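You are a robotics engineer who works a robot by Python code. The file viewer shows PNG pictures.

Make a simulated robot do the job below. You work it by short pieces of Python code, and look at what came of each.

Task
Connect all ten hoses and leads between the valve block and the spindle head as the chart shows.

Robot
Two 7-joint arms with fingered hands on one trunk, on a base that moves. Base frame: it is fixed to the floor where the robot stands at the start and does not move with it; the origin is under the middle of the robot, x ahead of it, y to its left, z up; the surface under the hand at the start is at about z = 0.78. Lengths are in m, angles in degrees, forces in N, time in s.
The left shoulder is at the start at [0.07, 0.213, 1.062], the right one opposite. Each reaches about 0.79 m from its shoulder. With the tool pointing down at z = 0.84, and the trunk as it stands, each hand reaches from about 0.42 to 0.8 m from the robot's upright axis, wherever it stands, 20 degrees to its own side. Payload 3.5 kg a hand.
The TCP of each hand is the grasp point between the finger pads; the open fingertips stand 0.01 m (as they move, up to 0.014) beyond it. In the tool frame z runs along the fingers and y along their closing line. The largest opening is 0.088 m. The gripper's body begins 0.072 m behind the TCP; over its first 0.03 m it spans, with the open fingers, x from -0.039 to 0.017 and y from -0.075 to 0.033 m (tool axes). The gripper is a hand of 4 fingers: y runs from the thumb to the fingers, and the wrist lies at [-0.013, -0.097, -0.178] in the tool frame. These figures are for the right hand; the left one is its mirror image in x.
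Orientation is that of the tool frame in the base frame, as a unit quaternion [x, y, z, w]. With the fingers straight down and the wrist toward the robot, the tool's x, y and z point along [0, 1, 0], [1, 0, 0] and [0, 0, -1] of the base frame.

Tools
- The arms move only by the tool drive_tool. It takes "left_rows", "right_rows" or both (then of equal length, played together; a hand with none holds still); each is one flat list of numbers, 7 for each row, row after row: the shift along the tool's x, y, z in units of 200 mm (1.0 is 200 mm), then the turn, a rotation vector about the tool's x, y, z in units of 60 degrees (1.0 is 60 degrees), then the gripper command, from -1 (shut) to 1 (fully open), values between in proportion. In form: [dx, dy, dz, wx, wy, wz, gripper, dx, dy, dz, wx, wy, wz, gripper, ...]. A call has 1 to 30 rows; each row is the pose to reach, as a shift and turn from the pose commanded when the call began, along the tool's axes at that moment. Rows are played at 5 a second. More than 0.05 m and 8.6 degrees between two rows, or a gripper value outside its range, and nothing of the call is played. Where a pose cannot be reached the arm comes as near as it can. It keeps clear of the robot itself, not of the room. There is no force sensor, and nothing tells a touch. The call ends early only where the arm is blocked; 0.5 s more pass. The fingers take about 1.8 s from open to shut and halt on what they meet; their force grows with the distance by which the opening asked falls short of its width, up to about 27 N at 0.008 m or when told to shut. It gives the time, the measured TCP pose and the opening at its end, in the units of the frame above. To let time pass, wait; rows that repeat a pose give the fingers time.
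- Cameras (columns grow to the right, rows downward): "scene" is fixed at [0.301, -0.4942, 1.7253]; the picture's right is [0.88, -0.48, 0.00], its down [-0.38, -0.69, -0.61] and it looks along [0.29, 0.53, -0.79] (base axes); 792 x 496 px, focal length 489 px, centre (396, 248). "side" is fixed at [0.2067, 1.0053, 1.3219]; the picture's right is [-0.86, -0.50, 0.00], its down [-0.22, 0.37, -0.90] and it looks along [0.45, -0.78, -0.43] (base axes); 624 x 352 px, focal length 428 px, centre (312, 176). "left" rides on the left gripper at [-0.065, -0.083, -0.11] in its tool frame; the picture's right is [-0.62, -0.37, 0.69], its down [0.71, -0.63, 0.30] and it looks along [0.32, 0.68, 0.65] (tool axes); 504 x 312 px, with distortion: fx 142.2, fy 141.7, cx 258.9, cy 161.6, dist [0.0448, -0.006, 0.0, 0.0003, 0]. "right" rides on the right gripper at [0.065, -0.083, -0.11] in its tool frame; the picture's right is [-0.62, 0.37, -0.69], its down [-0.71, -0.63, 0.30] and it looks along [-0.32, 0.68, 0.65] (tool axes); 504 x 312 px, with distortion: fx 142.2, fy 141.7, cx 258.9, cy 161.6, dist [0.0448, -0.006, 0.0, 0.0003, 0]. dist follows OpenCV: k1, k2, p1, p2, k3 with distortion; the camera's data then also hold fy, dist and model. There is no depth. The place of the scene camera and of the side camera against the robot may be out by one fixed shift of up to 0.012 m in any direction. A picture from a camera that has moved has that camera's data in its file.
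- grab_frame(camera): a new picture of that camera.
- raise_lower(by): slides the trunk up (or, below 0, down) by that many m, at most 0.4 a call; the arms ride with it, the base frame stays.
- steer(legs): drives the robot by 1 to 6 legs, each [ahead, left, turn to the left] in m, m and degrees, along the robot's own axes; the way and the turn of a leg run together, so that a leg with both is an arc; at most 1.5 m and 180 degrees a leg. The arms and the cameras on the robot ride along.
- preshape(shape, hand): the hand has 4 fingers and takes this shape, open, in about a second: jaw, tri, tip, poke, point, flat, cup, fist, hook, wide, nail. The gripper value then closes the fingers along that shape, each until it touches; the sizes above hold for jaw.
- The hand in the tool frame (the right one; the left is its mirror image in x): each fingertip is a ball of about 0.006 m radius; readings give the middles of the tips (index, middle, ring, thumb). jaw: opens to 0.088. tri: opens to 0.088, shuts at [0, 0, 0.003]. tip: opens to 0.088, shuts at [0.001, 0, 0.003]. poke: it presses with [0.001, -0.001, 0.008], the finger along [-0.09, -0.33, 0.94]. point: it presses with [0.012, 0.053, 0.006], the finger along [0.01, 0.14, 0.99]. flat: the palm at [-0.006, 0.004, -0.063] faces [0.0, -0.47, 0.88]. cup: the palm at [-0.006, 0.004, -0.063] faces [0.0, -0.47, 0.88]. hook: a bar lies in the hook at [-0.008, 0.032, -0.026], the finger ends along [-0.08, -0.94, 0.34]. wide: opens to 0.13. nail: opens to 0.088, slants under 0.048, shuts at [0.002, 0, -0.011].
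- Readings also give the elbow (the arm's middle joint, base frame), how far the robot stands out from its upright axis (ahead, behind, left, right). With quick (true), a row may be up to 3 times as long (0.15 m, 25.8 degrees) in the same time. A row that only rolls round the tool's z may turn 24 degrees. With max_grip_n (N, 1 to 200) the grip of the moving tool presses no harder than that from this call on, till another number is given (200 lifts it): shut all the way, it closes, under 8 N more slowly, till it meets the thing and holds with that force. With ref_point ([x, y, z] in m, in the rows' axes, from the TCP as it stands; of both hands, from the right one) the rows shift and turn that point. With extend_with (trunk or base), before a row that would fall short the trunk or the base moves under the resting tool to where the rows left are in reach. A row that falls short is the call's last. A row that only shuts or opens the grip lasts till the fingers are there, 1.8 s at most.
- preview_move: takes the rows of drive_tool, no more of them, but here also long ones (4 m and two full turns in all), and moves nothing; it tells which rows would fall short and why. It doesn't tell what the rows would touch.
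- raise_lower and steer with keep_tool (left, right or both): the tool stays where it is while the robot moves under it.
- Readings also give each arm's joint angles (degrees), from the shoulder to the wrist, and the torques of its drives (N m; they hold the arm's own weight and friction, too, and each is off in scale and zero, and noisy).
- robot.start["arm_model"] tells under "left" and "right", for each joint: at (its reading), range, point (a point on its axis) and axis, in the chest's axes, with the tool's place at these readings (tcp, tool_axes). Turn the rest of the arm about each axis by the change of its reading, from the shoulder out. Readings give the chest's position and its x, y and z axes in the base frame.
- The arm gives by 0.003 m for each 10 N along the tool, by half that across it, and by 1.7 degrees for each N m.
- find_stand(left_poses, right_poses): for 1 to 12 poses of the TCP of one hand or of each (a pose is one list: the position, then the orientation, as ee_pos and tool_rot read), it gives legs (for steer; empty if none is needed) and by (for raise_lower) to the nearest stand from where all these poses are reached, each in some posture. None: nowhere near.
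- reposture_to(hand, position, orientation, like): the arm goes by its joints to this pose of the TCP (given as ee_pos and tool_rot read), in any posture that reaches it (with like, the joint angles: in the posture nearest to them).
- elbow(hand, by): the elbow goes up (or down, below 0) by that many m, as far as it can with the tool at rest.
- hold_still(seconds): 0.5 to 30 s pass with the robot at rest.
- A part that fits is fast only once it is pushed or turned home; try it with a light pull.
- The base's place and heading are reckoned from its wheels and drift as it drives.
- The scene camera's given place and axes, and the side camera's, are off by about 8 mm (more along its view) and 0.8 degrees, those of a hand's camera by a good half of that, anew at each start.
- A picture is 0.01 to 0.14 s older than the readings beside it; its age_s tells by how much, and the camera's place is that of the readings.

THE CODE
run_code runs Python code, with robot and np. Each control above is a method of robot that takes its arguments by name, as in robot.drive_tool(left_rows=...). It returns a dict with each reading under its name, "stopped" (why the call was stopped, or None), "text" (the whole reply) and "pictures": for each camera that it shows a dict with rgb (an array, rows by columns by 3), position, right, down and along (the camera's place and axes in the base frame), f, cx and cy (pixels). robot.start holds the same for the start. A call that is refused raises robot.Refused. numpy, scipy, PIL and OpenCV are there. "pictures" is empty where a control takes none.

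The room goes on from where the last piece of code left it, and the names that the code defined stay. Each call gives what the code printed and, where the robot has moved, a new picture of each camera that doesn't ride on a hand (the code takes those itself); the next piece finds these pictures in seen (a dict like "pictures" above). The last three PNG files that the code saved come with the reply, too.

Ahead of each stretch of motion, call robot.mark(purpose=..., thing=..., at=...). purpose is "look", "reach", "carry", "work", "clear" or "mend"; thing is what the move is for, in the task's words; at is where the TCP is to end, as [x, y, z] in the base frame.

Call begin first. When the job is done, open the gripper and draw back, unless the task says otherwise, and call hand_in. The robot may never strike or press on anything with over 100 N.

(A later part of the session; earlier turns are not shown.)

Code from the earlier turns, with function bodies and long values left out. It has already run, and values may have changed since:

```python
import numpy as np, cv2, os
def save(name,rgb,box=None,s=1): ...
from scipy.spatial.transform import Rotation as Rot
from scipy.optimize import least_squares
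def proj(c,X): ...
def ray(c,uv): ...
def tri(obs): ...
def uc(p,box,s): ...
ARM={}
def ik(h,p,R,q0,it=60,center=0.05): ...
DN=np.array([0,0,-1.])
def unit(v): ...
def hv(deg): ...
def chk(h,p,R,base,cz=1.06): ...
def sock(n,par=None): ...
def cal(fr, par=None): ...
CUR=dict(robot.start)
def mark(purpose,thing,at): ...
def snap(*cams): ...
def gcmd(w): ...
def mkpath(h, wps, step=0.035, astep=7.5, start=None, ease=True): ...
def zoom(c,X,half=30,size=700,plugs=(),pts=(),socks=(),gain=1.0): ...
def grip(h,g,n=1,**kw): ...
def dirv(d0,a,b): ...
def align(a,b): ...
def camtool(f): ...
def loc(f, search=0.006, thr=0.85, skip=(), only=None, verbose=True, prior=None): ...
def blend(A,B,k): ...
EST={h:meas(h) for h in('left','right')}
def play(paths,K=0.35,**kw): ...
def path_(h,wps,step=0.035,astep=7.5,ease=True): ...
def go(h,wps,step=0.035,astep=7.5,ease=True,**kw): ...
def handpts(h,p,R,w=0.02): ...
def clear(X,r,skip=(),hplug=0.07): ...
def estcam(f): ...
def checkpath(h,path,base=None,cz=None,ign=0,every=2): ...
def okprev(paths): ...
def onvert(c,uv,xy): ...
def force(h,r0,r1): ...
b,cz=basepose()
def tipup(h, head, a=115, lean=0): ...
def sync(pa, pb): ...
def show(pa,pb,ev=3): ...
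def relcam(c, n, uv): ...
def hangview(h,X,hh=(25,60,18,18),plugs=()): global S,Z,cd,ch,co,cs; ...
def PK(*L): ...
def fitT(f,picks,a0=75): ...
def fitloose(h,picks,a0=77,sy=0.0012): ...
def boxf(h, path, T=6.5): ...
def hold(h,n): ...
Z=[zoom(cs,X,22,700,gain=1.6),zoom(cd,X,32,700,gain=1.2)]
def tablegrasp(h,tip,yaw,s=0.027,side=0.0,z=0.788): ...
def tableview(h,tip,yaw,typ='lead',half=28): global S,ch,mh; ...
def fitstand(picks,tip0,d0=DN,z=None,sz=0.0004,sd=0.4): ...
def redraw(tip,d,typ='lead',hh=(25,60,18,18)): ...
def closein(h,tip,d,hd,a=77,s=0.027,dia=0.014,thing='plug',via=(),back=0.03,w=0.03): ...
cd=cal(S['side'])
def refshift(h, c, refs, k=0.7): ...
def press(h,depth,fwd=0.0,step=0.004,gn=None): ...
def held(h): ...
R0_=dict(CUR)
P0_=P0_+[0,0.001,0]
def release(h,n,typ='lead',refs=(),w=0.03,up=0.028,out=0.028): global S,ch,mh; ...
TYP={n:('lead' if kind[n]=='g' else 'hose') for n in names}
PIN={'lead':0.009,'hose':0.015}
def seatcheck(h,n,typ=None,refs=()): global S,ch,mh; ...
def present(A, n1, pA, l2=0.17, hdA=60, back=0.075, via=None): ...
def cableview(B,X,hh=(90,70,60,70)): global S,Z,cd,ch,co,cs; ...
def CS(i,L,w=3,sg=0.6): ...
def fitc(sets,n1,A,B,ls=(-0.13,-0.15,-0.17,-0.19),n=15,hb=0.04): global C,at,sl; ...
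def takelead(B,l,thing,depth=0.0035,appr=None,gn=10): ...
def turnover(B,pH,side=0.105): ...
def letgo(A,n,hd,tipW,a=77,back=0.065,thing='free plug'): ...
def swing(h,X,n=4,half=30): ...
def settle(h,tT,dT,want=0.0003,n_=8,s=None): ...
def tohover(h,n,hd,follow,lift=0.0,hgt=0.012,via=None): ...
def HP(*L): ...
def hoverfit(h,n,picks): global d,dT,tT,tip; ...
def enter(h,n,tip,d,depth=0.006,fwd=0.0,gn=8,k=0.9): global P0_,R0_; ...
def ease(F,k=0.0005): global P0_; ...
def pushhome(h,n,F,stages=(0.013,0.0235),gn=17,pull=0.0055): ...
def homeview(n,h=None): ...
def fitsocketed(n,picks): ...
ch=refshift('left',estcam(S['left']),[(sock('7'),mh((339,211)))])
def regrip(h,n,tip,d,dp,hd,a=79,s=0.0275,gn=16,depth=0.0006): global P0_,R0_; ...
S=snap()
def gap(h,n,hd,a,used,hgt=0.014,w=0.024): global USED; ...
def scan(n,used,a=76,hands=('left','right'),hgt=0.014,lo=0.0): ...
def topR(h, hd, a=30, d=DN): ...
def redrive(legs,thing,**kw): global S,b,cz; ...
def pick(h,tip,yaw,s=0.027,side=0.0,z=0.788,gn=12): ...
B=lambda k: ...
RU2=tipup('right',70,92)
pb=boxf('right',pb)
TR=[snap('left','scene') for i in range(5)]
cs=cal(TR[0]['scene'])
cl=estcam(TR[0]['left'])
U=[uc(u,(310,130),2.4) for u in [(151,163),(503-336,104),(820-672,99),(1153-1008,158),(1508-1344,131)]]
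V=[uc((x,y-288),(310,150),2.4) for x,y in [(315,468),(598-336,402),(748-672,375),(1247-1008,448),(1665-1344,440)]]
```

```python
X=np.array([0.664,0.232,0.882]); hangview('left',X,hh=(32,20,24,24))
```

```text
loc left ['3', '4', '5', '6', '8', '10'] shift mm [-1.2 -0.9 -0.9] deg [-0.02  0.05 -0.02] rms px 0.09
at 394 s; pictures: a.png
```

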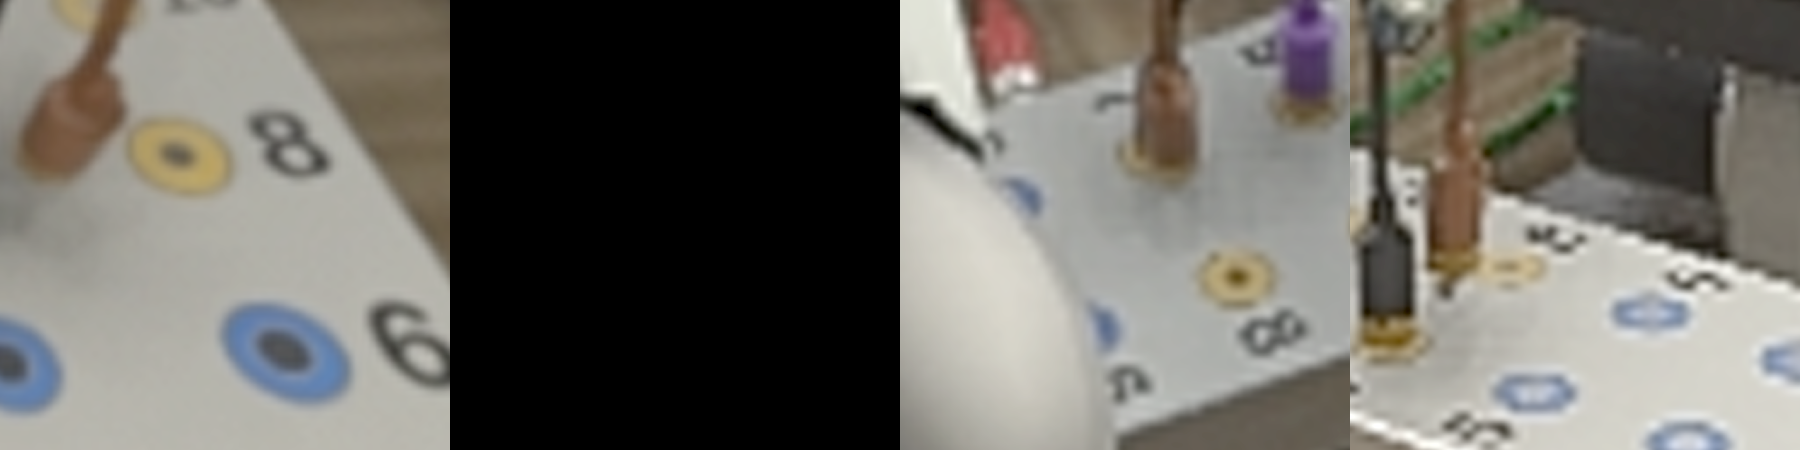

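```python
picks=PK((0,0.038,88,95,0.8),(0,0.014,52,155,1.0),(2,0.038,1165,82,0.7),(2,0.014,1170,158,0.7),(3,0.0,1445,295,0.6),(3,0.016,1453,252,0.5),(3,None,1463,150,0.5))
tip,d=fitstand(picks,X-[0,0,0.02]); print(EST['right'][0]-tip); swing('left',tip-0.024*d,4)
```

```text
res [ 0.  -0.6  0.9 -0.2 -0.5  0.2  1.9 -0.3 -0.5  0.5  1.1 -0.1 -2.1  0.5] sd mm [1.3 1.6 1. ] deg [3.2 2.4] tip [0.6878 0.2551 0.8657] d [ 0.047  0.089 -0.995] lean 6
[-0.0235 -0.0236  0.5523]
at 394 s; pictures: b.png
```

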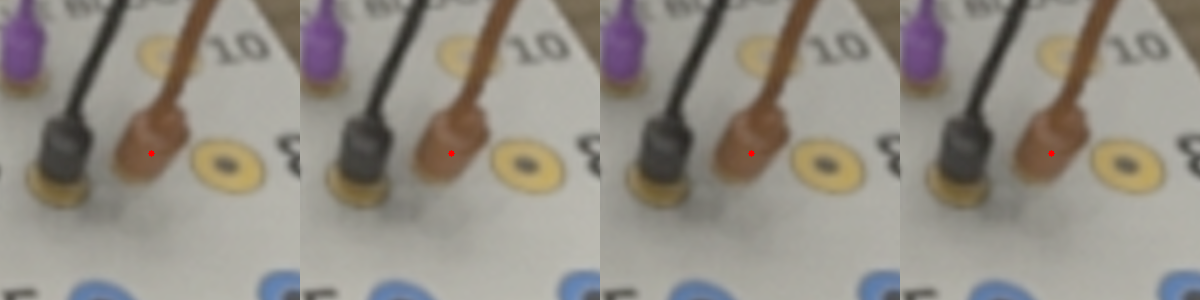

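```python
q_=np.radians(CUR['left_joint angles'])
for hd in (-10,-30,-45,-60,-80):
  for a_ in (30,42):
    o=[]
    for p in (np.array([0.664,0.232,0.908]),sock('10')+[0,0,0.039]):
        R=topR('left',hd,a_); q,e,m=chk('left',p,R,b,cz); X_,r_=handpts('left',p,R,0.012); c=clear(X_,r_)[0]; o.append('m%d e%.3f %s %.3f %s/%s'%(m,e,np.degrees(q).round(),*c))
    print(hd,a_,*o)
```

```text
-10 30 m20 e0.000 [142.  -1.  36. 123.  64.  -1. 103.] 0.014 idx1/7 m19 e0.000 [134.  -3.  32. 104.  63.  -3.  91.] 0.001 idx2/9
-10 42 m14 e0.000 [141.  -5.  35. 130.  67.  11. 120.] 0.016 idx1/7 m18 e0.000 [133.  -4.  32. 111.  65.  10. 106.] 0.002 idx2/9
-30 30 m12 e0.000 [144.  11.  35. 131.  59.  17.  83.] 0.007 idx2/7 m27 e0.000 [135.  10.  35. 113.  56.  14.  71.] -0.003 knR/7
-30 42 m6 e0.000 [142.  10.  32. 137.  59.  33.  97.] 0.009 idx1/7 m24 e0.000 [134.  14.  34. 120.  56.  30.  81.] -0.009 knR/7
-45 30 m10 e0.000 [141.  29.  38. 134.  56.  26.  57.] 0.004 idx2/7 m27 e0.000 [132.  27.  41. 116.  52.  23.  46.] 0.001 ringA/9
-45 42 m5 e0.000 [136.  40.  40. 138.  54.  42.  56.] 0.003 idx2/7 m22 e0.000 [126.  39.  46. 121.  49.  38.  43.] -0.003 knR/7
-60 30 m11 e0.000 [133.  51.  49. 133.  54.  28.  24.] 0.008 idx2/7 m28 e0.000 [127.  43.  49. 116.  46.  24.  16.] -0.003 ringA/9
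-60 42 m8 e0.000 [124.  66.  56. 135.  44.  35.  12.] 0.003 idx2/7 m24 e0.000 [120.  54.  53. 119.  34.  31.   8.] -0.005 ringA/9
-80 30 m17 e0.000 [125.  65.  57. 127.  44.  15. -13.] -0.000 ringA/7 m33 e0.000 [122.  52.  53. 110.  34.  10. -15.] -0.001 knR/9
-80 42 m17 e0.000 [120.  74.  57. 126.  31.  12. -19.] -0.001 ringA/7 m33 e0.000 [118.  60.  52. 111.  22.   8. -17.] 0.001 knR/9
at 394 s; pictures: none, as the robot has not moved
```

```python
Rt=topR('left',-20,30); pre=np.array([0.664,0.232,0.918])-0.06*hv(-20)
pa=path_('left',[(np.array([0.615,0.315,0.975]),blend(EST['left'],(pre,Rt),0.6)[1],None),(pre,Rt,gcmd(0.032))],step=0.025,astep=7)
pb=path_('right',[(EST['right'][0]+[0,0,-0.007],None,None)],step=0.0012,ease=False)
checkpath('left',pa)
if okprev({'left':pa,'right':pb}): mark('reach','hanging brown plug',pre); play({'left':pa,'right':pb})
```

```text
left rows 10 min margin 0 ikerr 0.006 closest 0.044 ('mid', 'valve', 9)
left hand would fall short: row 6, 7, 8, 9, 10 (row 6: the arm would meet the robot's body; short by 0.004 m and 2.0 degrees; another posture of the arm reaches the last pose; with extend_with the robot looks for a place from which the rows are in reach)
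left fingertips at the last pose, as now bent (base frame): [[0.62, 0.267, 0.918], [0.609, 0.272, 0.911], [0.564, 0.259, 0.947], [0.599, 0.229, 0.915]]
right fingertips at the last pose, as now bent (base frame): [[0.671, 0.229, 1.418], [0.67, 0.229, 1.403], [0.641, 0.177, 1.391], [0.651, 0.236, 1.411]]
at 394 s; pictures: scene, side
```

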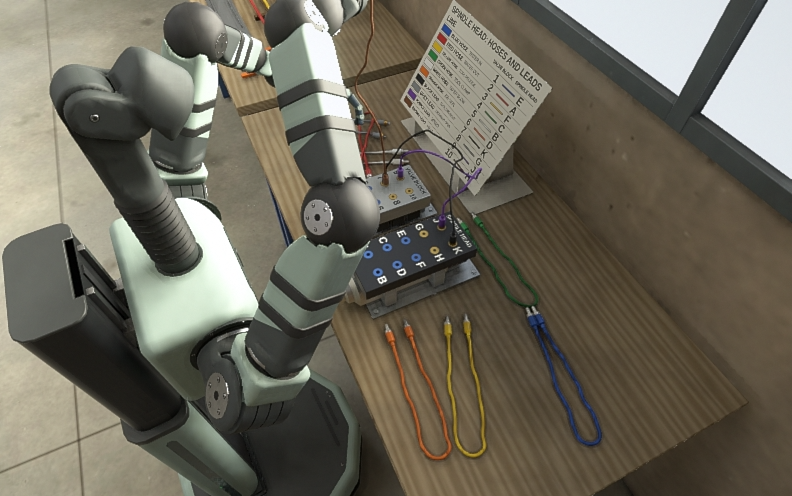

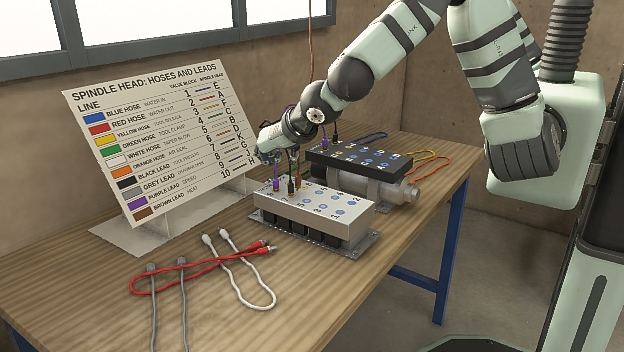

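```python
hangview('left',X,hh=(32,20,24,24)); save('b.png',S['left']['rgb'],s=2)
```

```text
loc left ['3', '4', '5', '6', '8', '10'] shift mm [-1.2 -0.9 -0.9] deg [-0.02  0.05 -0.02] rms px 0.08
at 394 s; pictures: a.png, b.png
```

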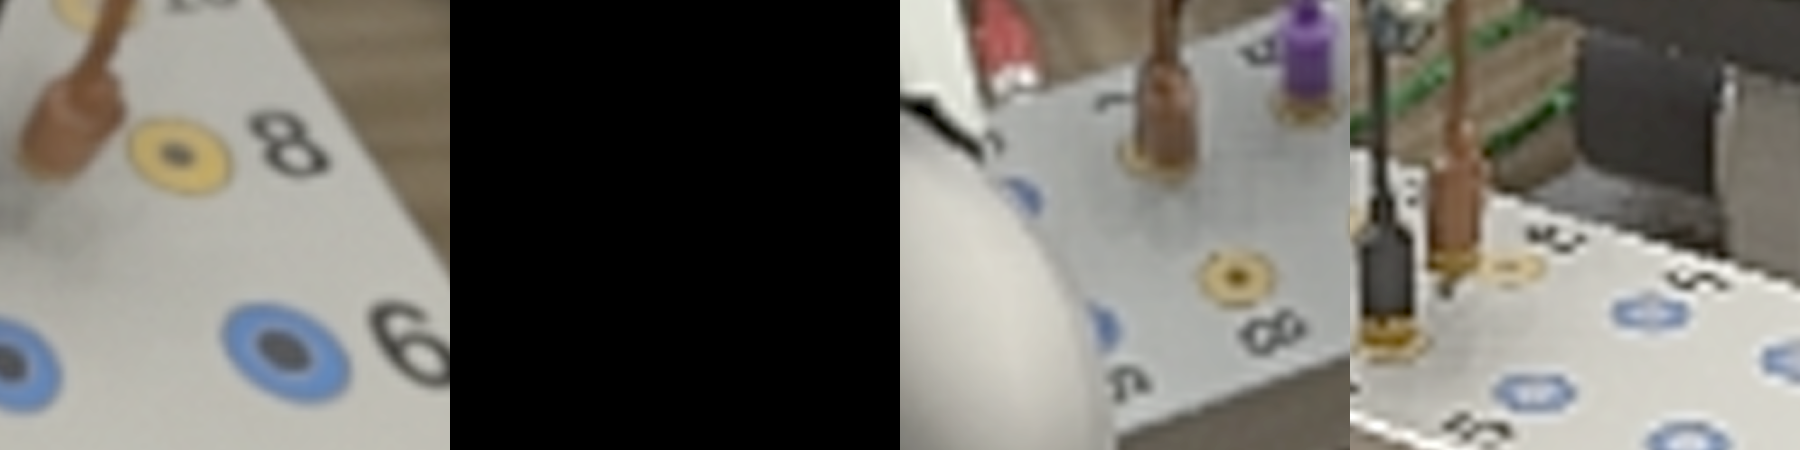

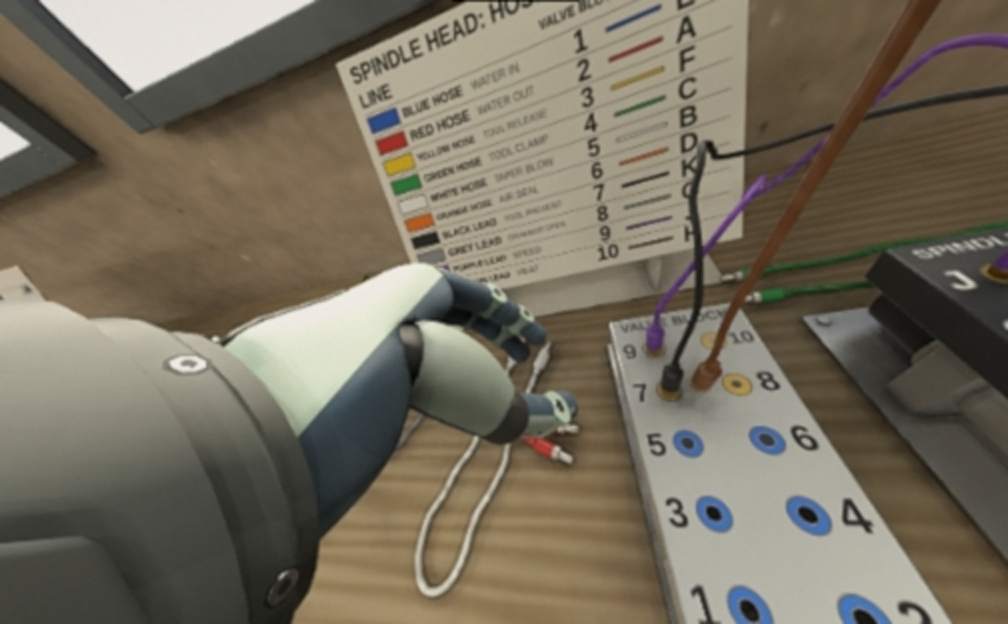

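```python
bb=(0.12,0.075,0.0)
print(np.degrees(chk('right',*EST['right'],bb,cz)[0]).round(),chk('right',*EST['right'],bb,cz)[1:])
q=np.radians(CUR['left_joint angles']); c0=np.array([bb[0]+0.003,bb[1],cz]); p0=EST['left'][0]+[bb[0]-b[0],bb[1]-b[1],0]
for hd in (-20,-35,-50):
    Rt=topR('left',hd,30); pre=np.array([0.664,0.232,0.918])-0.06*hv(hd); qq=q.copy()
    for p,R,g in mkpath('left',[(pre,Rt,None),(sock('10')+[0,0,0.04],Rt,None)],start=(p0,EST['left'][1])): 
        qq,e,m=ik('left',p-c0,R,qq,it=16)
    print(hd,np.degrees(qq).round(),e,m,np.degrees(chk('left',pre,Rt,bb,cz)[0]).round(),chk('left',pre,Rt,bb,cz)[2])
print(CUR['left_elbow'],[ (np.degrees(ARM['left'][k]).round()) for k in('lo','hi')])
```

```text
[147.   1.  82.  59.  39.   2.  48.] (np.float64(2.602767003003099e-16), np.float64(23.03207211309344))
-20 [128.  -3.  34.  91.  60.   1.  74.] 1.6426285625558892e-16 20.38057332431244 [145.   3.  38. 127.  62.   5.  95.] 16.682447064838446
-35 [130.   7.  36.  98.  51.  11.  59.] 1.5967021467933632e-16 30.25577089323415 [144.  18.  36. 131.  58.  19.  73.] 12.900358095403437
-50 [134.  11.  27. 102.  32.  13.  44.] 2.5896988130416133e-16 34.111107680644785 [139.  41.  43. 130.  56.  26.  39.] 14.357383506151137
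[0.3768, 0.2841, 1.3268] [array([ -66.,  -23., -147.,    2.,  -84., -115., -172.]), array([170., 147., 147., 144.,  84., 115., 172.])]
at 394 s; pictures: none, as the robot has not moved
```

```python
redrive([[-0.055,0.032,0]],'hanging brown plug',keep_tool='right'); print(EST['right'][0],EST['left'][0])
Rt=topR('left',-25,30); pre=np.array([0.664,0.232,0.918])-0.06*hv(-25)
pa=path_('left',[(np.array([0.595,0.32,0.97]),blend(EST['left'],(pre,Rt),0.6)[1],None),(pre,Rt,gcmd(0.032))],step=0.025,astep=7)
pb=path_('right',[(np.array([0.664,0.232,1.411]),None,None)],step=0.0012,ease=False)
checkpath('left',pa); print(len(pb))
if okprev({'left':pa,'right':pb}): mark('reach','hanging brown plug',pre); play({'left':pa,'right':pb})
```

```text
[0.1206, 0.0707, 0.1] [0.1206, 0.0749, 1.0645] 396.1
left [('1', [1.0, 1.1]), ('2', [0.9, 1.0]), ('3', [1.2, 1.1]), ('4', [1.1, 0.9]), ('5', [1.3, 1.0]), ('6', [1.2, 0.9]), ('8', [1.2, 0.6])]
right []
(np.float64(0.11902139736438709), np.float64(0.07554532487309688), np.float64(0.009358974374577719)) 1.0645 [0.0015 0.0005 0.    ]
[0.6646 0.2317 1.4173] [0.6039 0.3934 0.9909]
left rows 9 min margin 4 ikerr 0.000 closest 0.044 ('mid', 'valve', 8)
6
left at [0.6106 0.2557 0.9178] err mm [ 1.  -1.6 -0.2] deg [0.1 0.2 0.1] open 0.0321 q [143  10  40 129  66  10  89] t 402.7
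right at [0.664  0.2299 1.4111] err mm [ 0.  -2.1  0.1] deg [ 0. -0. -0.] open 0.005 q [137   2 104  59  50  15  32] t 402.7
at 403 s; pictures: scene, side
```

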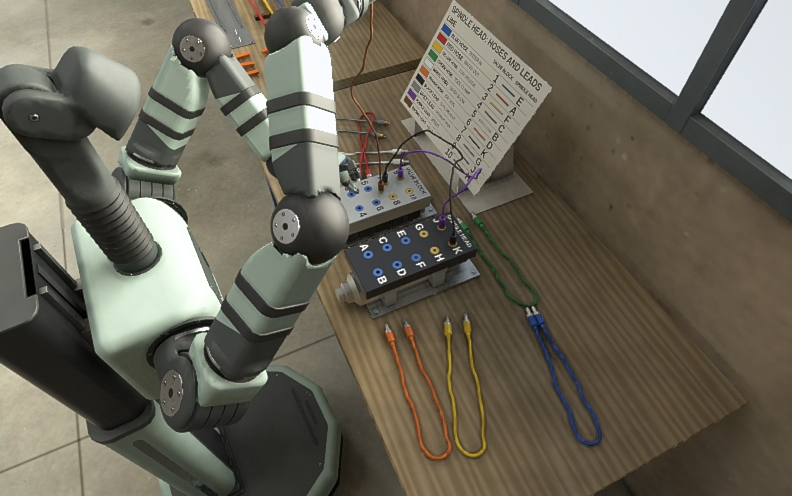

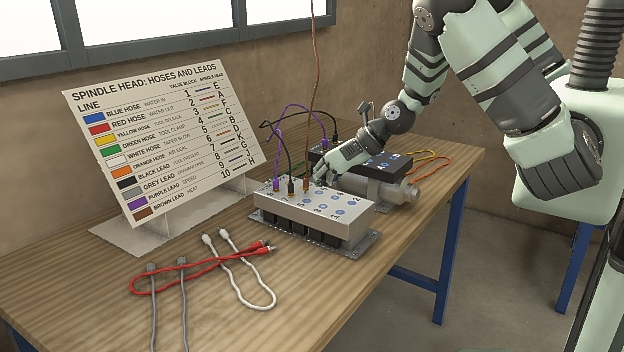

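```python
X=np.array([0.667,0.245,0.882]); hangview('left',X,hh=(28,20,18,18)); save('b.png',S['left']['rgb'],s=2)
```

```text
loc left ['2', '4', '5', '6', '8', '10'] shift mm [-0.3 -1.1 -0.3] deg [-0.03  0.02 -0.  ] rms px 0.02
at 403 s; pictures: a.png, b.png
```

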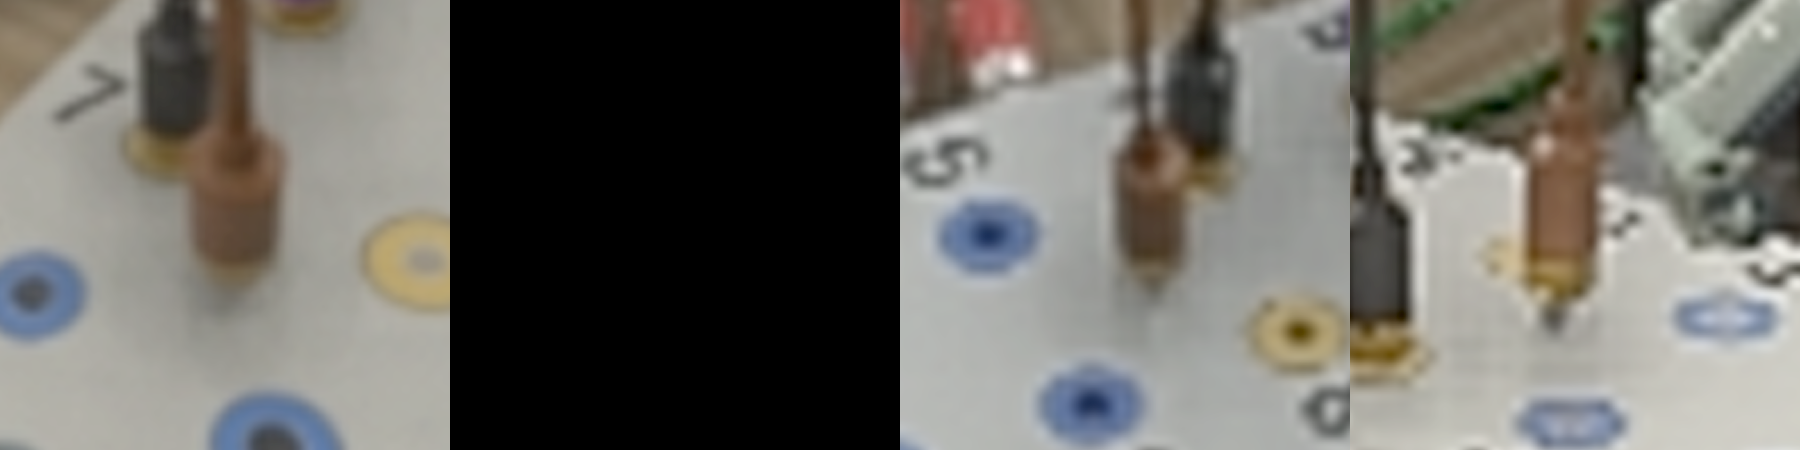

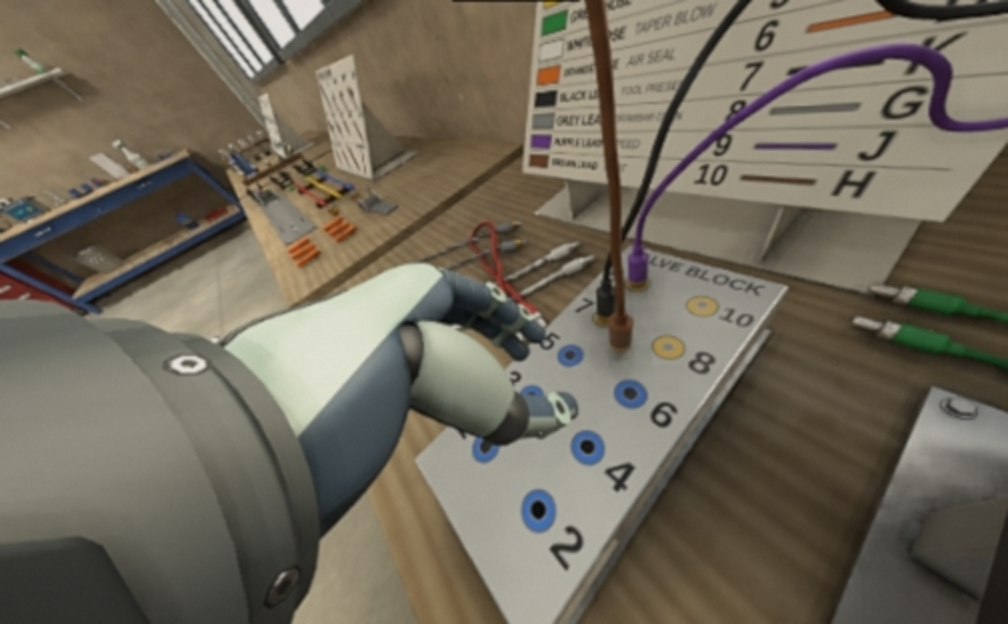

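```python
picks=PK((0,0.038,236,153,0.5),(0,0.016,233,238,0.8),(0,None,233,110,0.5),(2,0.038,1150,160,0.6),(2,0.0,1152,295,0.8),(2,None,1151,240,0.4),(3,0.0,1554,330,0.5),(3,0.016,1562,258,0.5),(3,None,1568,150,0.4))
tip,d=fitstand(picks,X-[0,0,0.02],z=0.8608); redraw(tip,d)
EST['left']=blend(EST['left'],camtool(loc(S['left'],prior=EST['left'],thr=0.8,verbose=False)),0.8)
def bootgrasp(h,tip,d,hd,a=30,sm=0.0442):
    # sm: place of the middle fingertip along the plug
    R=topR(h,hd,a,d); s=sm+0.0072*np.sin(np.radians(a)); return tip-s*d-R@np.array([0,-0.002,0.003]),R
pg,Rg=bootgrasp('left',tip,d,-25); print(pg,Rg.T@d,Rg.T@(tip-pg)); X_,r_=handpts('left',pg,Rg,0.024); print(clear(X_,r_)[:3])
```

```text
res [-0.3 -0.4  0.6  0.2 -0.7 -0.3 -0.3 -0.1 -0.  -0.4  0.2  0.6 -0.1 -0.2 -1.   0.5] sd mm [0.8 0.9 0.4] deg [1.4 1.6] tip [0.6706 0.2468 0.8607] d [ 0.02   0.047 -0.999] lean 3
[0.6691 0.2469 0.9111] [ 0.5   -0.     0.866] [ 0.0239 -0.002   0.0444]
[(np.float64(-0.0024584382120908296), 'idx1', '7'), (np.float64(0.005440498696633107), 'idx', '7'), (np.float64(0.010359904568717531), 'idx2', '7')]
at 403 s; pictures: a.png
```

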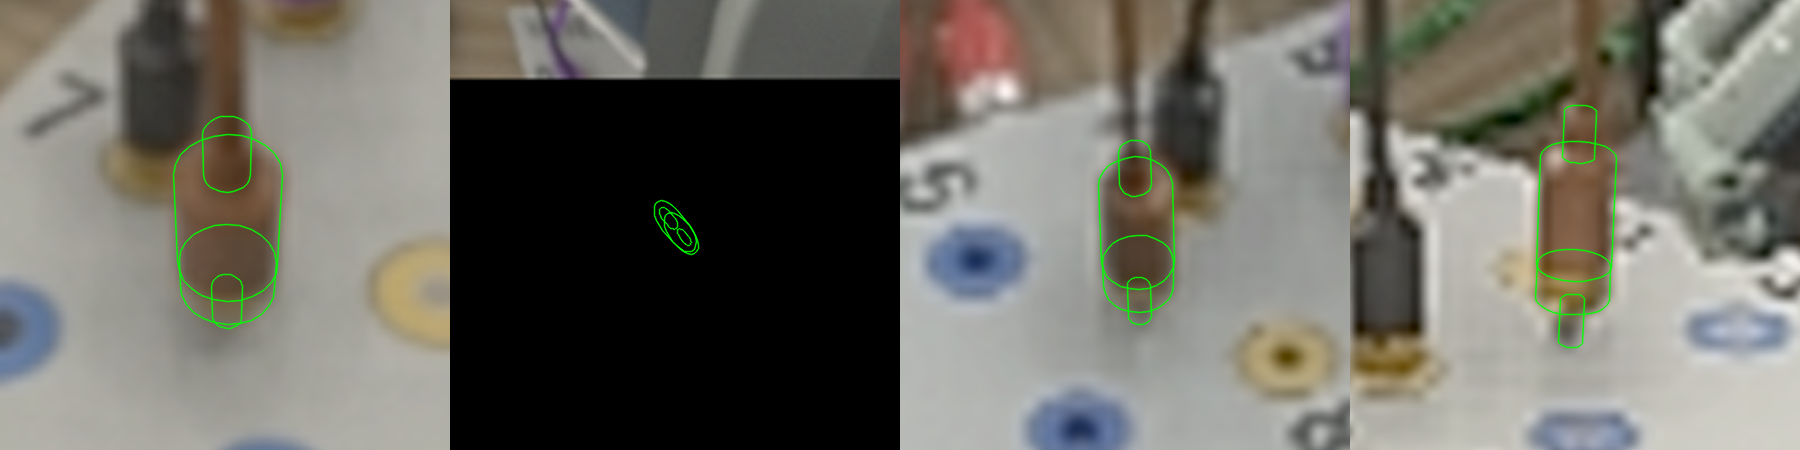

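```python
def bootgrasp(h,tip,d,hd,a=30,sm=0.0442):
    R=topR(h,hd,a,d); s=sm+0.0072*np.sin(np.radians(a)); return tip-s*d-R@np.array([0,0,0.003]),R
pg,Rg=bootgrasp('left',tip,d,-25)
mark('reach','hanging brown plug',pg)
go('left',[(pg-0.022*hv(-25)+[0,0,0.002],Rg,gcmd(0.024)),(pg,Rg,gcmd(0.018))],step=0.014,K=0.2)
grip('left',gcmd(0.001),n=2,max_grip_n=6); print(CUR['left_fingertips'])
def topview3(h,X,hh=(26,16,16),plugs=(),socks=(),gain=1.4):
    global S,ch,cs,cd,Z,GL
    S=snap(); GL=loc(S[h],prior=EST[h],thr=0.85); ch=cal(GL); cs=cal(S['scene']); cd=cal(S['side'])
    Z=[zoom(c,X,k,600,gain=gain) for c,k in zip((ch,cs,cd),hh)]; im=np.hstack([z[0] for z in Z])
    if plugs: im=np.vstack([im,np.hstack([zoom(c,X,k,300,gain=gain,plugs=plugs,socks=socks)[0] for c,k in zip((ch,cs,cd),hh)]+[np.zeros((300,900,3),np.uint8)])])
    save('a.png',im)
topview3('left',tip-0.028*d,plugs=[(tip,d,'lead')])
```

```text
left at [0.6699 0.2462 0.9108] err mm [ 1.7  1.1 -0.2] deg [0.  0.  0.2] open 0.0178 q [137   5  37 114  64  10  80] t 405.1
left open 0.0002 tips [[-0.008, 0.0043, 0.0038], [-0.0011, -0.0081, 0.0027]] t 406.6
[[-0.008, 0.0043, 0.0038], [0.0083, 0.0057, 0.0043], [0.0212, -0.0058, -0.0494], [-0.0011, -0.0081, 0.0027]]
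loc left ['1', '3', '4', '6', '8', '10'] shift mm [-0.4  0.5  1.5] deg [0.03 0.02 0.01] rms px 0.04
at 407 s; pictures: scene, side, a.png
```

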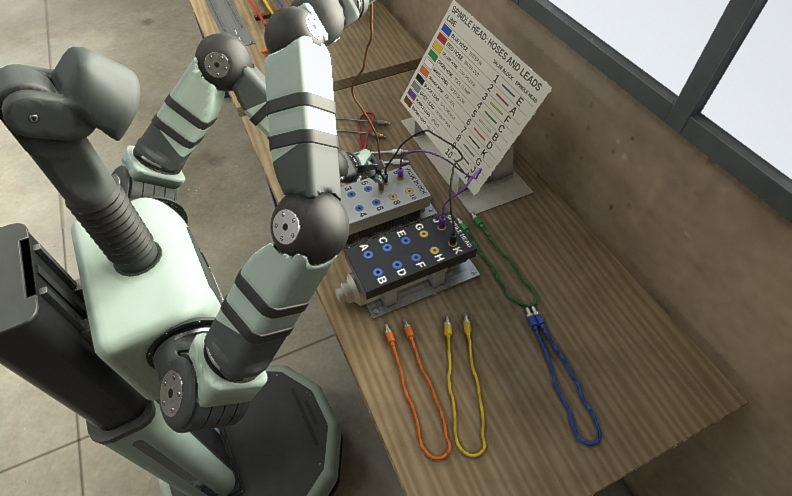

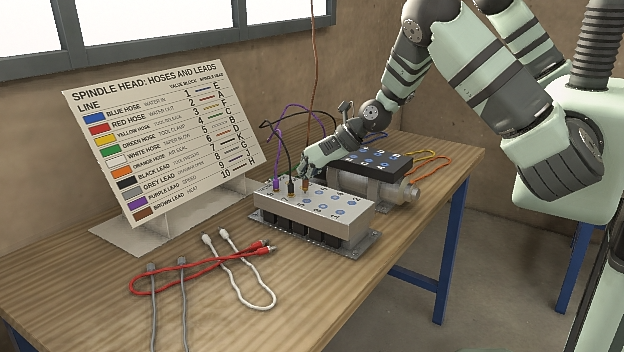

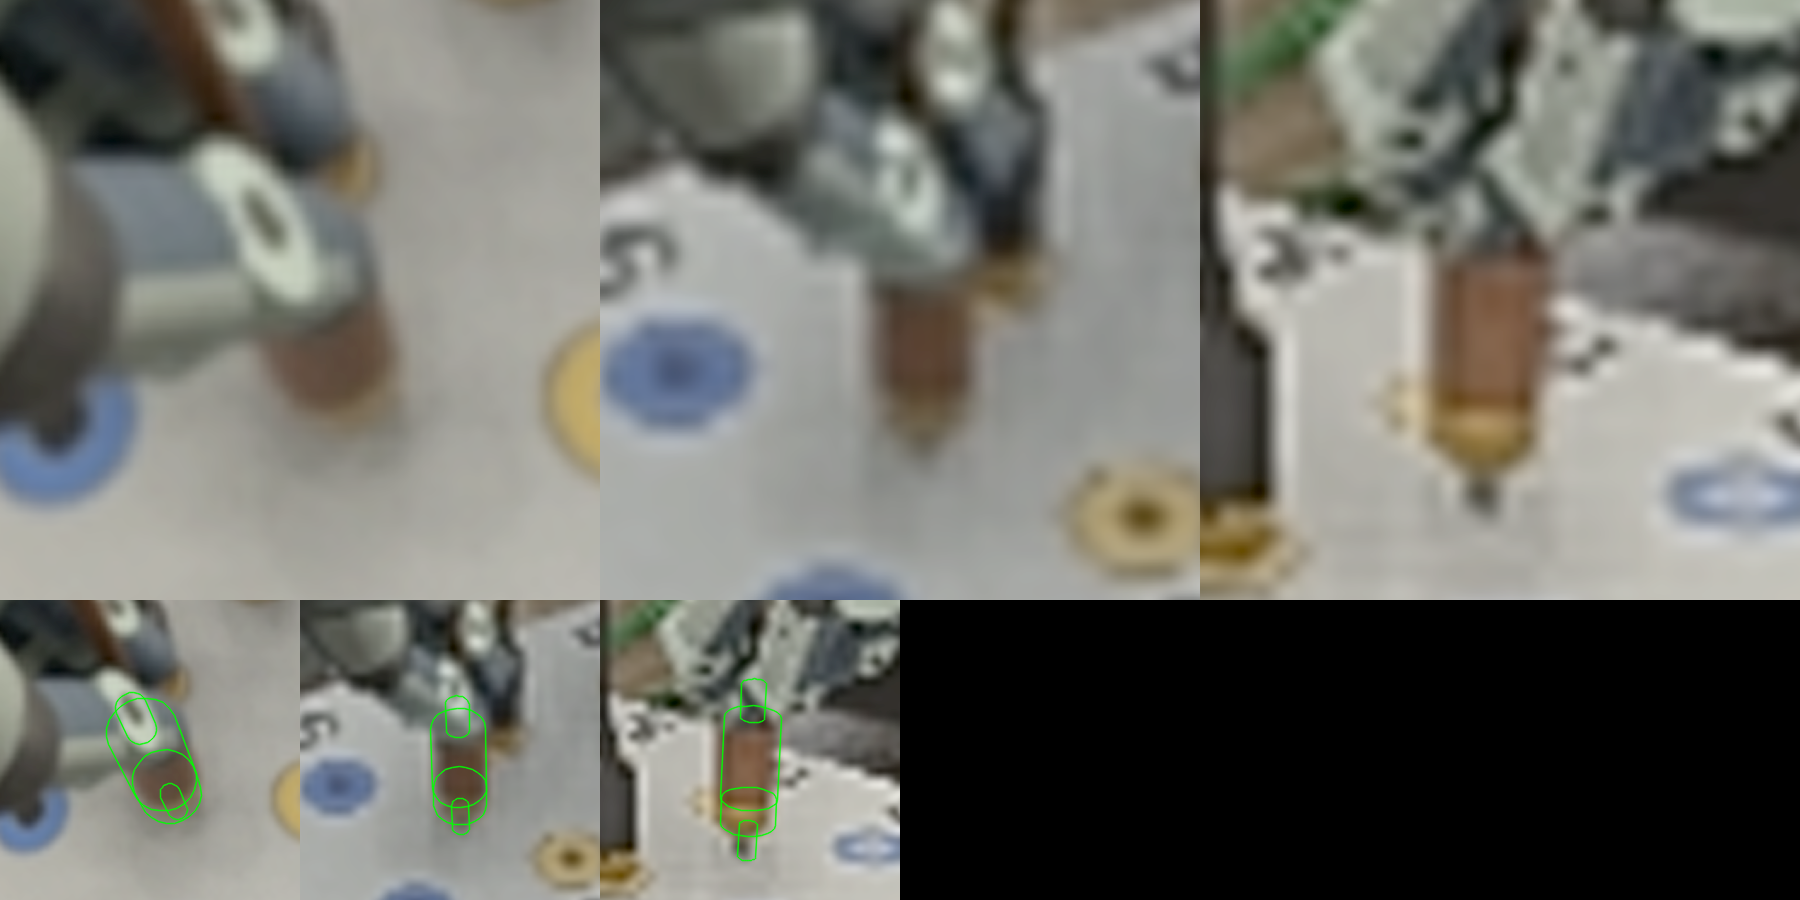

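```python
EST['left']=blend(EST['left'],camtool(GL),0.8); p,R=EST['left']
tT=R.T@(tip-p); dT=R.T@d
def toppose(h,hd,tT,dT,tipW):
    R=topR(h,hd,30); R=R@align(dT,R.T@DN); return tipW-R@tT,R
def tohover2(h,n,hd,follow,lift=0.0,hgt=0.008,via=(),step=0.012):
    o='left' if h=='right' else 'right'; p,R=EST[h]; pH_,RH_=toppose(h,hd,tT,dT,sock(n)+[0,0,hgt])
    wp=([(p+0.05*(pH_-p)*[1,1,0]+[0,0,lift],None,None)] if lift else [])+[(np.array([v[0],v[1],pH_[2]+0.003]),None,None) for v in via]+[(pH_,RH_,None)]
    P={h:path_(h,wp,step=step,astep=5),o:path_(o,[(EST[o][0]+follow,None,None)],step=step)}; P['left'],P['right']=sync(P['left'],P['right'])
    mark('carry','plug to socket '+n,pH_)
    if okprev(P): play(P)
    p,R=EST[h]; topview3(h,sock(n)+[0,0,0.016],hh=(22,14,14),plugs=[(p+R@tT,R@dT,TYP[n])],socks=[n]); print(CUR[h+'_fingertips'])
tohover2('left','10',-20,np.array([0.05,-0.012,-0.008]),lift=0.009,via=[(0.69,0.228)])
```

```text
left at [0.7333 0.2216 0.919 ] err mm [ 0.7  0.4 -0.9] deg [ 0.  -0.2  0.1] open 0.0002 q [131   0  37  92  62   0  73] t 409.8
right at [0.7133 0.2191 1.4037] err mm [-0.7 -0.2  0.7] deg [ 0.  0. -0.] open 0.0048 q [134   0 100  49  44   9  25] t 409.8
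loc left ['3', '5', '6', '8', '10'] shift mm [-0.7  0.3 -0.3] deg [-0.01 -0.01  0.06] rms px 0.07
[[-0.008, 0.0043, 0.0038], [0.0072, 0.007, 0.0037], [0.021, -0.0053, -0.0508], [-0.0013, -0.0062, 0.0039]]
at 410 s; pictures: scene, side, a.png
```

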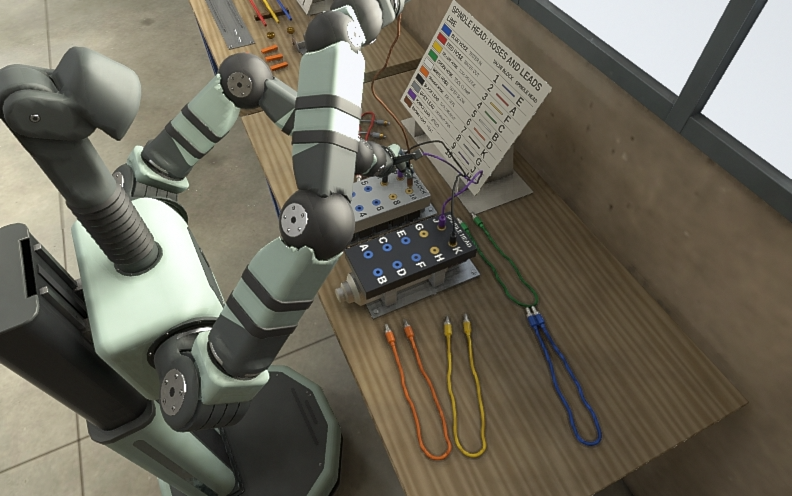

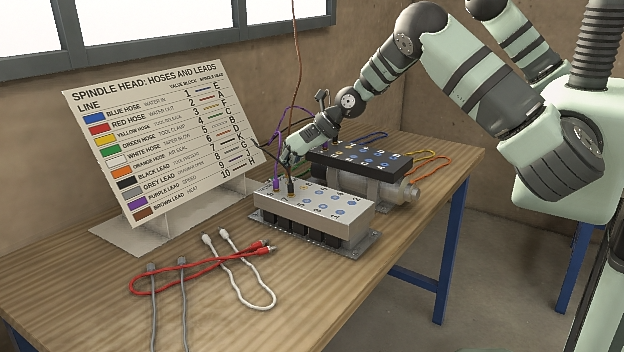

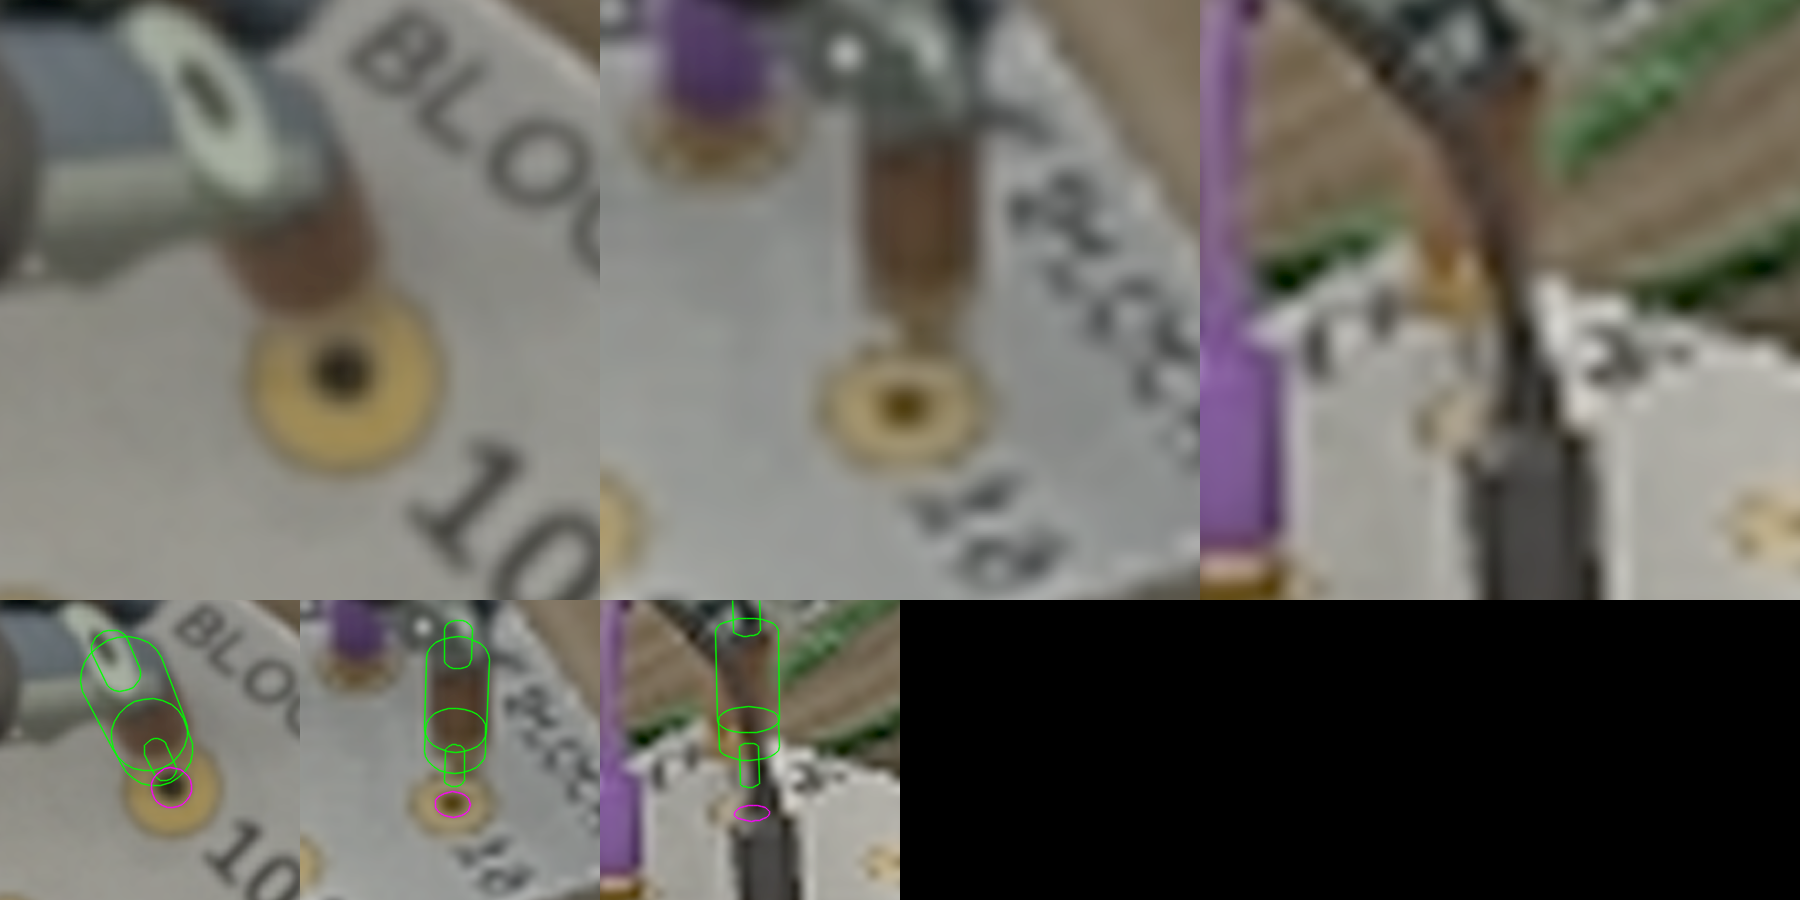

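```python
BODY={'lead':(0.016,0.038,0.007),'hose':(0.022,0.043,0.0075)}
def silres(c,tip,d,uv,s0,s1,r):
    # distance of a pixel's ray from the surface of a cylinder, in pixels
    v=ray(c,uv)[0]; o=c['position']; L=(tip-0.5*(s0+s1)*d-o)@v; ts=L+np.linspace(-0.03,0.03,241); P=o+ts[:,None]*v; e=P-tip; s=-(e@d); rr=np.linalg.norm(e+np.outer(s,d),axis=1)-r; ss=np.maximum(s0-s,s-s1)
    D=np.where((rr>0)&(ss>0),np.hypot(rr,ss),np.maximum(rr,ss)); return D.min()*c['f']/L
def fitboot(h,typ,picks,tip0,d0,top=None,st=0.0012,sd=0.2,z=None):
    # top: place of the boot between the fingers (s, world point)
    def res(x):
        tip=x[:3]; d=dirv(d0,x[3],x[4]); r=[x[3]/sd,x[4]/sd]+list((tip-tip0)/0.02)
        r+=list((tip-top[0]*d-top[1])/st) if top is not None else [0,0,0]
        r.append(0 if z is None else (tip[2]-z)/0.0005)
        for c,s,uv,sg in picks:
            if isinstance(s,str): r.append(silres(c,tip,d,uv,*BODY[typ])/sg)
            elif s is not None: r+=list((proj(c,tip-s*d)[0]-uv)/sg)
            else:
                a,b=proj(c,np.array([tip,tip-0.04*d])); t=unit(b-a); r.append(((uv-a)@[-t[1],t[0]])/sg)
        return np.array(r)
    s=least_squares(res,np.r_[tip0,0,0],x_scale=[.001]*3+[.03]*2,diff_step=None); sdv=np.sqrt(np.diag(np.linalg.inv(s.jac.T@s.jac))); d=dirv(d0,s.x[3],s.x[4])
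    print('res',s.fun[5:].round(1),'sd mm',(sdv[:3]*1000).round(1),'deg',np.degrees(sdv[3:]).round(1),'d',d.round(3)); return s.x[:3],d
def hoverfit2(h,n,picks,st=0.0012):
    global tip,d,tT,dT
    EST[h]=blend(EST[h],camtool(GL),0.8); p,R=EST[h]; s_=BODY[TYP[n]][1]+0.009
    tip,d=fitboot(h,TYP[n],picks,p+R@tT,R@dT,top=(s_,p+R@(tT-s_*dT)),st=st); tT=R.T@(tip-p); dT=R.T@d
    print('offset mm',((tip-sock(n))*1000).round(1),'tipT',(tT*1000).round(1),'dT',dT.round(2))
    save('a.png',np.hstack([zoom(c,sock(n)+[0,0,0.016],k,450,gain=1.4,plugs=[(tip,d,TYP[n])],socks=[n])[0] for c,k in zip((ch,cs,cd),(22,14,14))]))
cs=relcam(cs,'10',Z[1][1]((305,408)))
hoverfit2('left','10',HP((0,'s',222,250,.5),(0,'s',250,298,.5),(0,'s',300,318,.5),(0,'s',358,295,.5),(0,'s',380,250,.5),(0,'s',360,192,.5),(1,None,920,200,.3),(1,None,922,335,.4),(1,0.016,920,268,.9),(2,None,1468,350,.4),(2,None,1490,110,.5),(2,0.0,1466,368,.8)))
```

```text
res [ 0.4 -0.2 -0.2  0.  -0.9 -0.2 -0.1 -0.   0.  -0.6  0.  -0.3  0.1 -1.  -0.   0.5  0.  -0. ] sd mm [0.6 0.8 0.9] deg [1.6 1.7] d [ 0.075  0.039 -0.996]
offset mm [3.6 1.9 7.3] tipT [21.4  2.1 47.2] dT [0.45 0.06 0.89]
at 410 s; pictures: a.png
```

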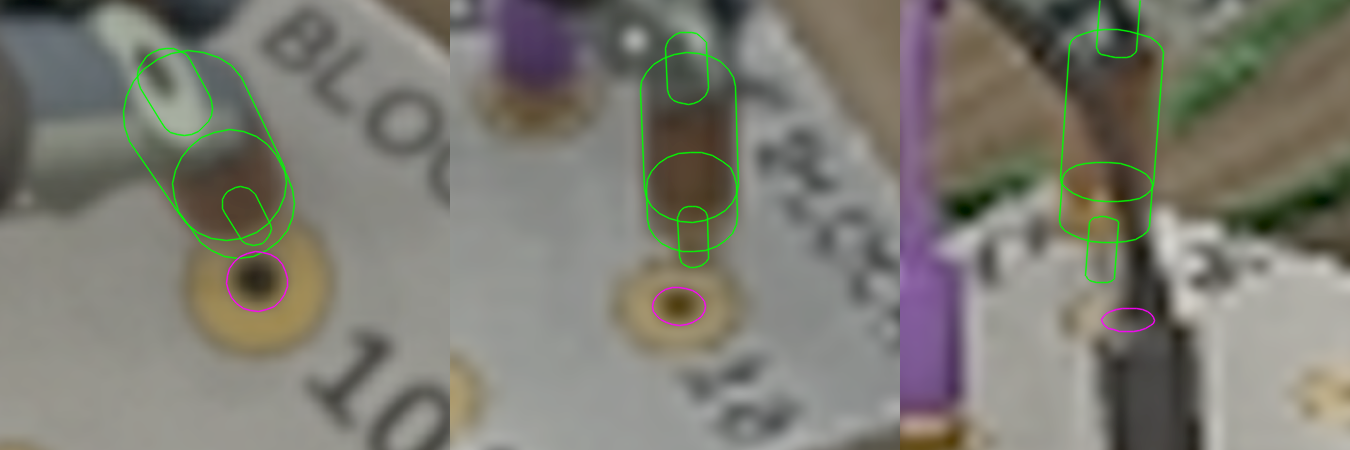

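```python
def enter2(h,n,depth=0.004,k=0.5):
    global R0_,P0_
    p,R=EST[h]; Q=Rot.from_rotvec(k*Rot.from_matrix(align(d,DN)).as_rotvec()).as_matrix(); R2=Q@R; P0_=sock(n)-R2@tT; R0_=dict(CUR)
    mark('work','plug into socket '+n,P0_-[0,0,PIN[TYP[n]]])
    go(h,[(P0_+[0,0,0.003],R2,None),(P0_-[0,0,depth],R2,None)],step=0.004,astep=3,ease=False,K=0)
    print('force',force(h,R0_,CUR)[0],(np.array(CUR[h+'_fingertips'])[[0,1,3]]*1000).round(1).tolist())
    p,R=EST[h]; topview3(h,sock(n)+[0,0,0.012],hh=(22,14,14),plugs=[(sock(n)-[0,0,0.003],DN,TYP[n])],socks=[n])
enter2('left','10')
```

```text
left at [0.7308 0.2206 0.9102] err mm [ 0.2 -0.1  2. ] deg [-0.1 -0.3 -0.3] open 0.0002 q [130   0  37  91  61  -1  71] t 410.9
force [-1.2 -0.8 -3.3] [[-8.0, 4.3, 3.8], [6.4, 7.5, 4.8], [-1.3, -6.2, 3.9]]
loc left ['5', '6', '8', '10'] shift mm [ 0.5 -0.   1.8] deg [ 0.01 -0.01 -0.01] rms px 0.16
at 411 s; pictures: scene, side, a.png
```

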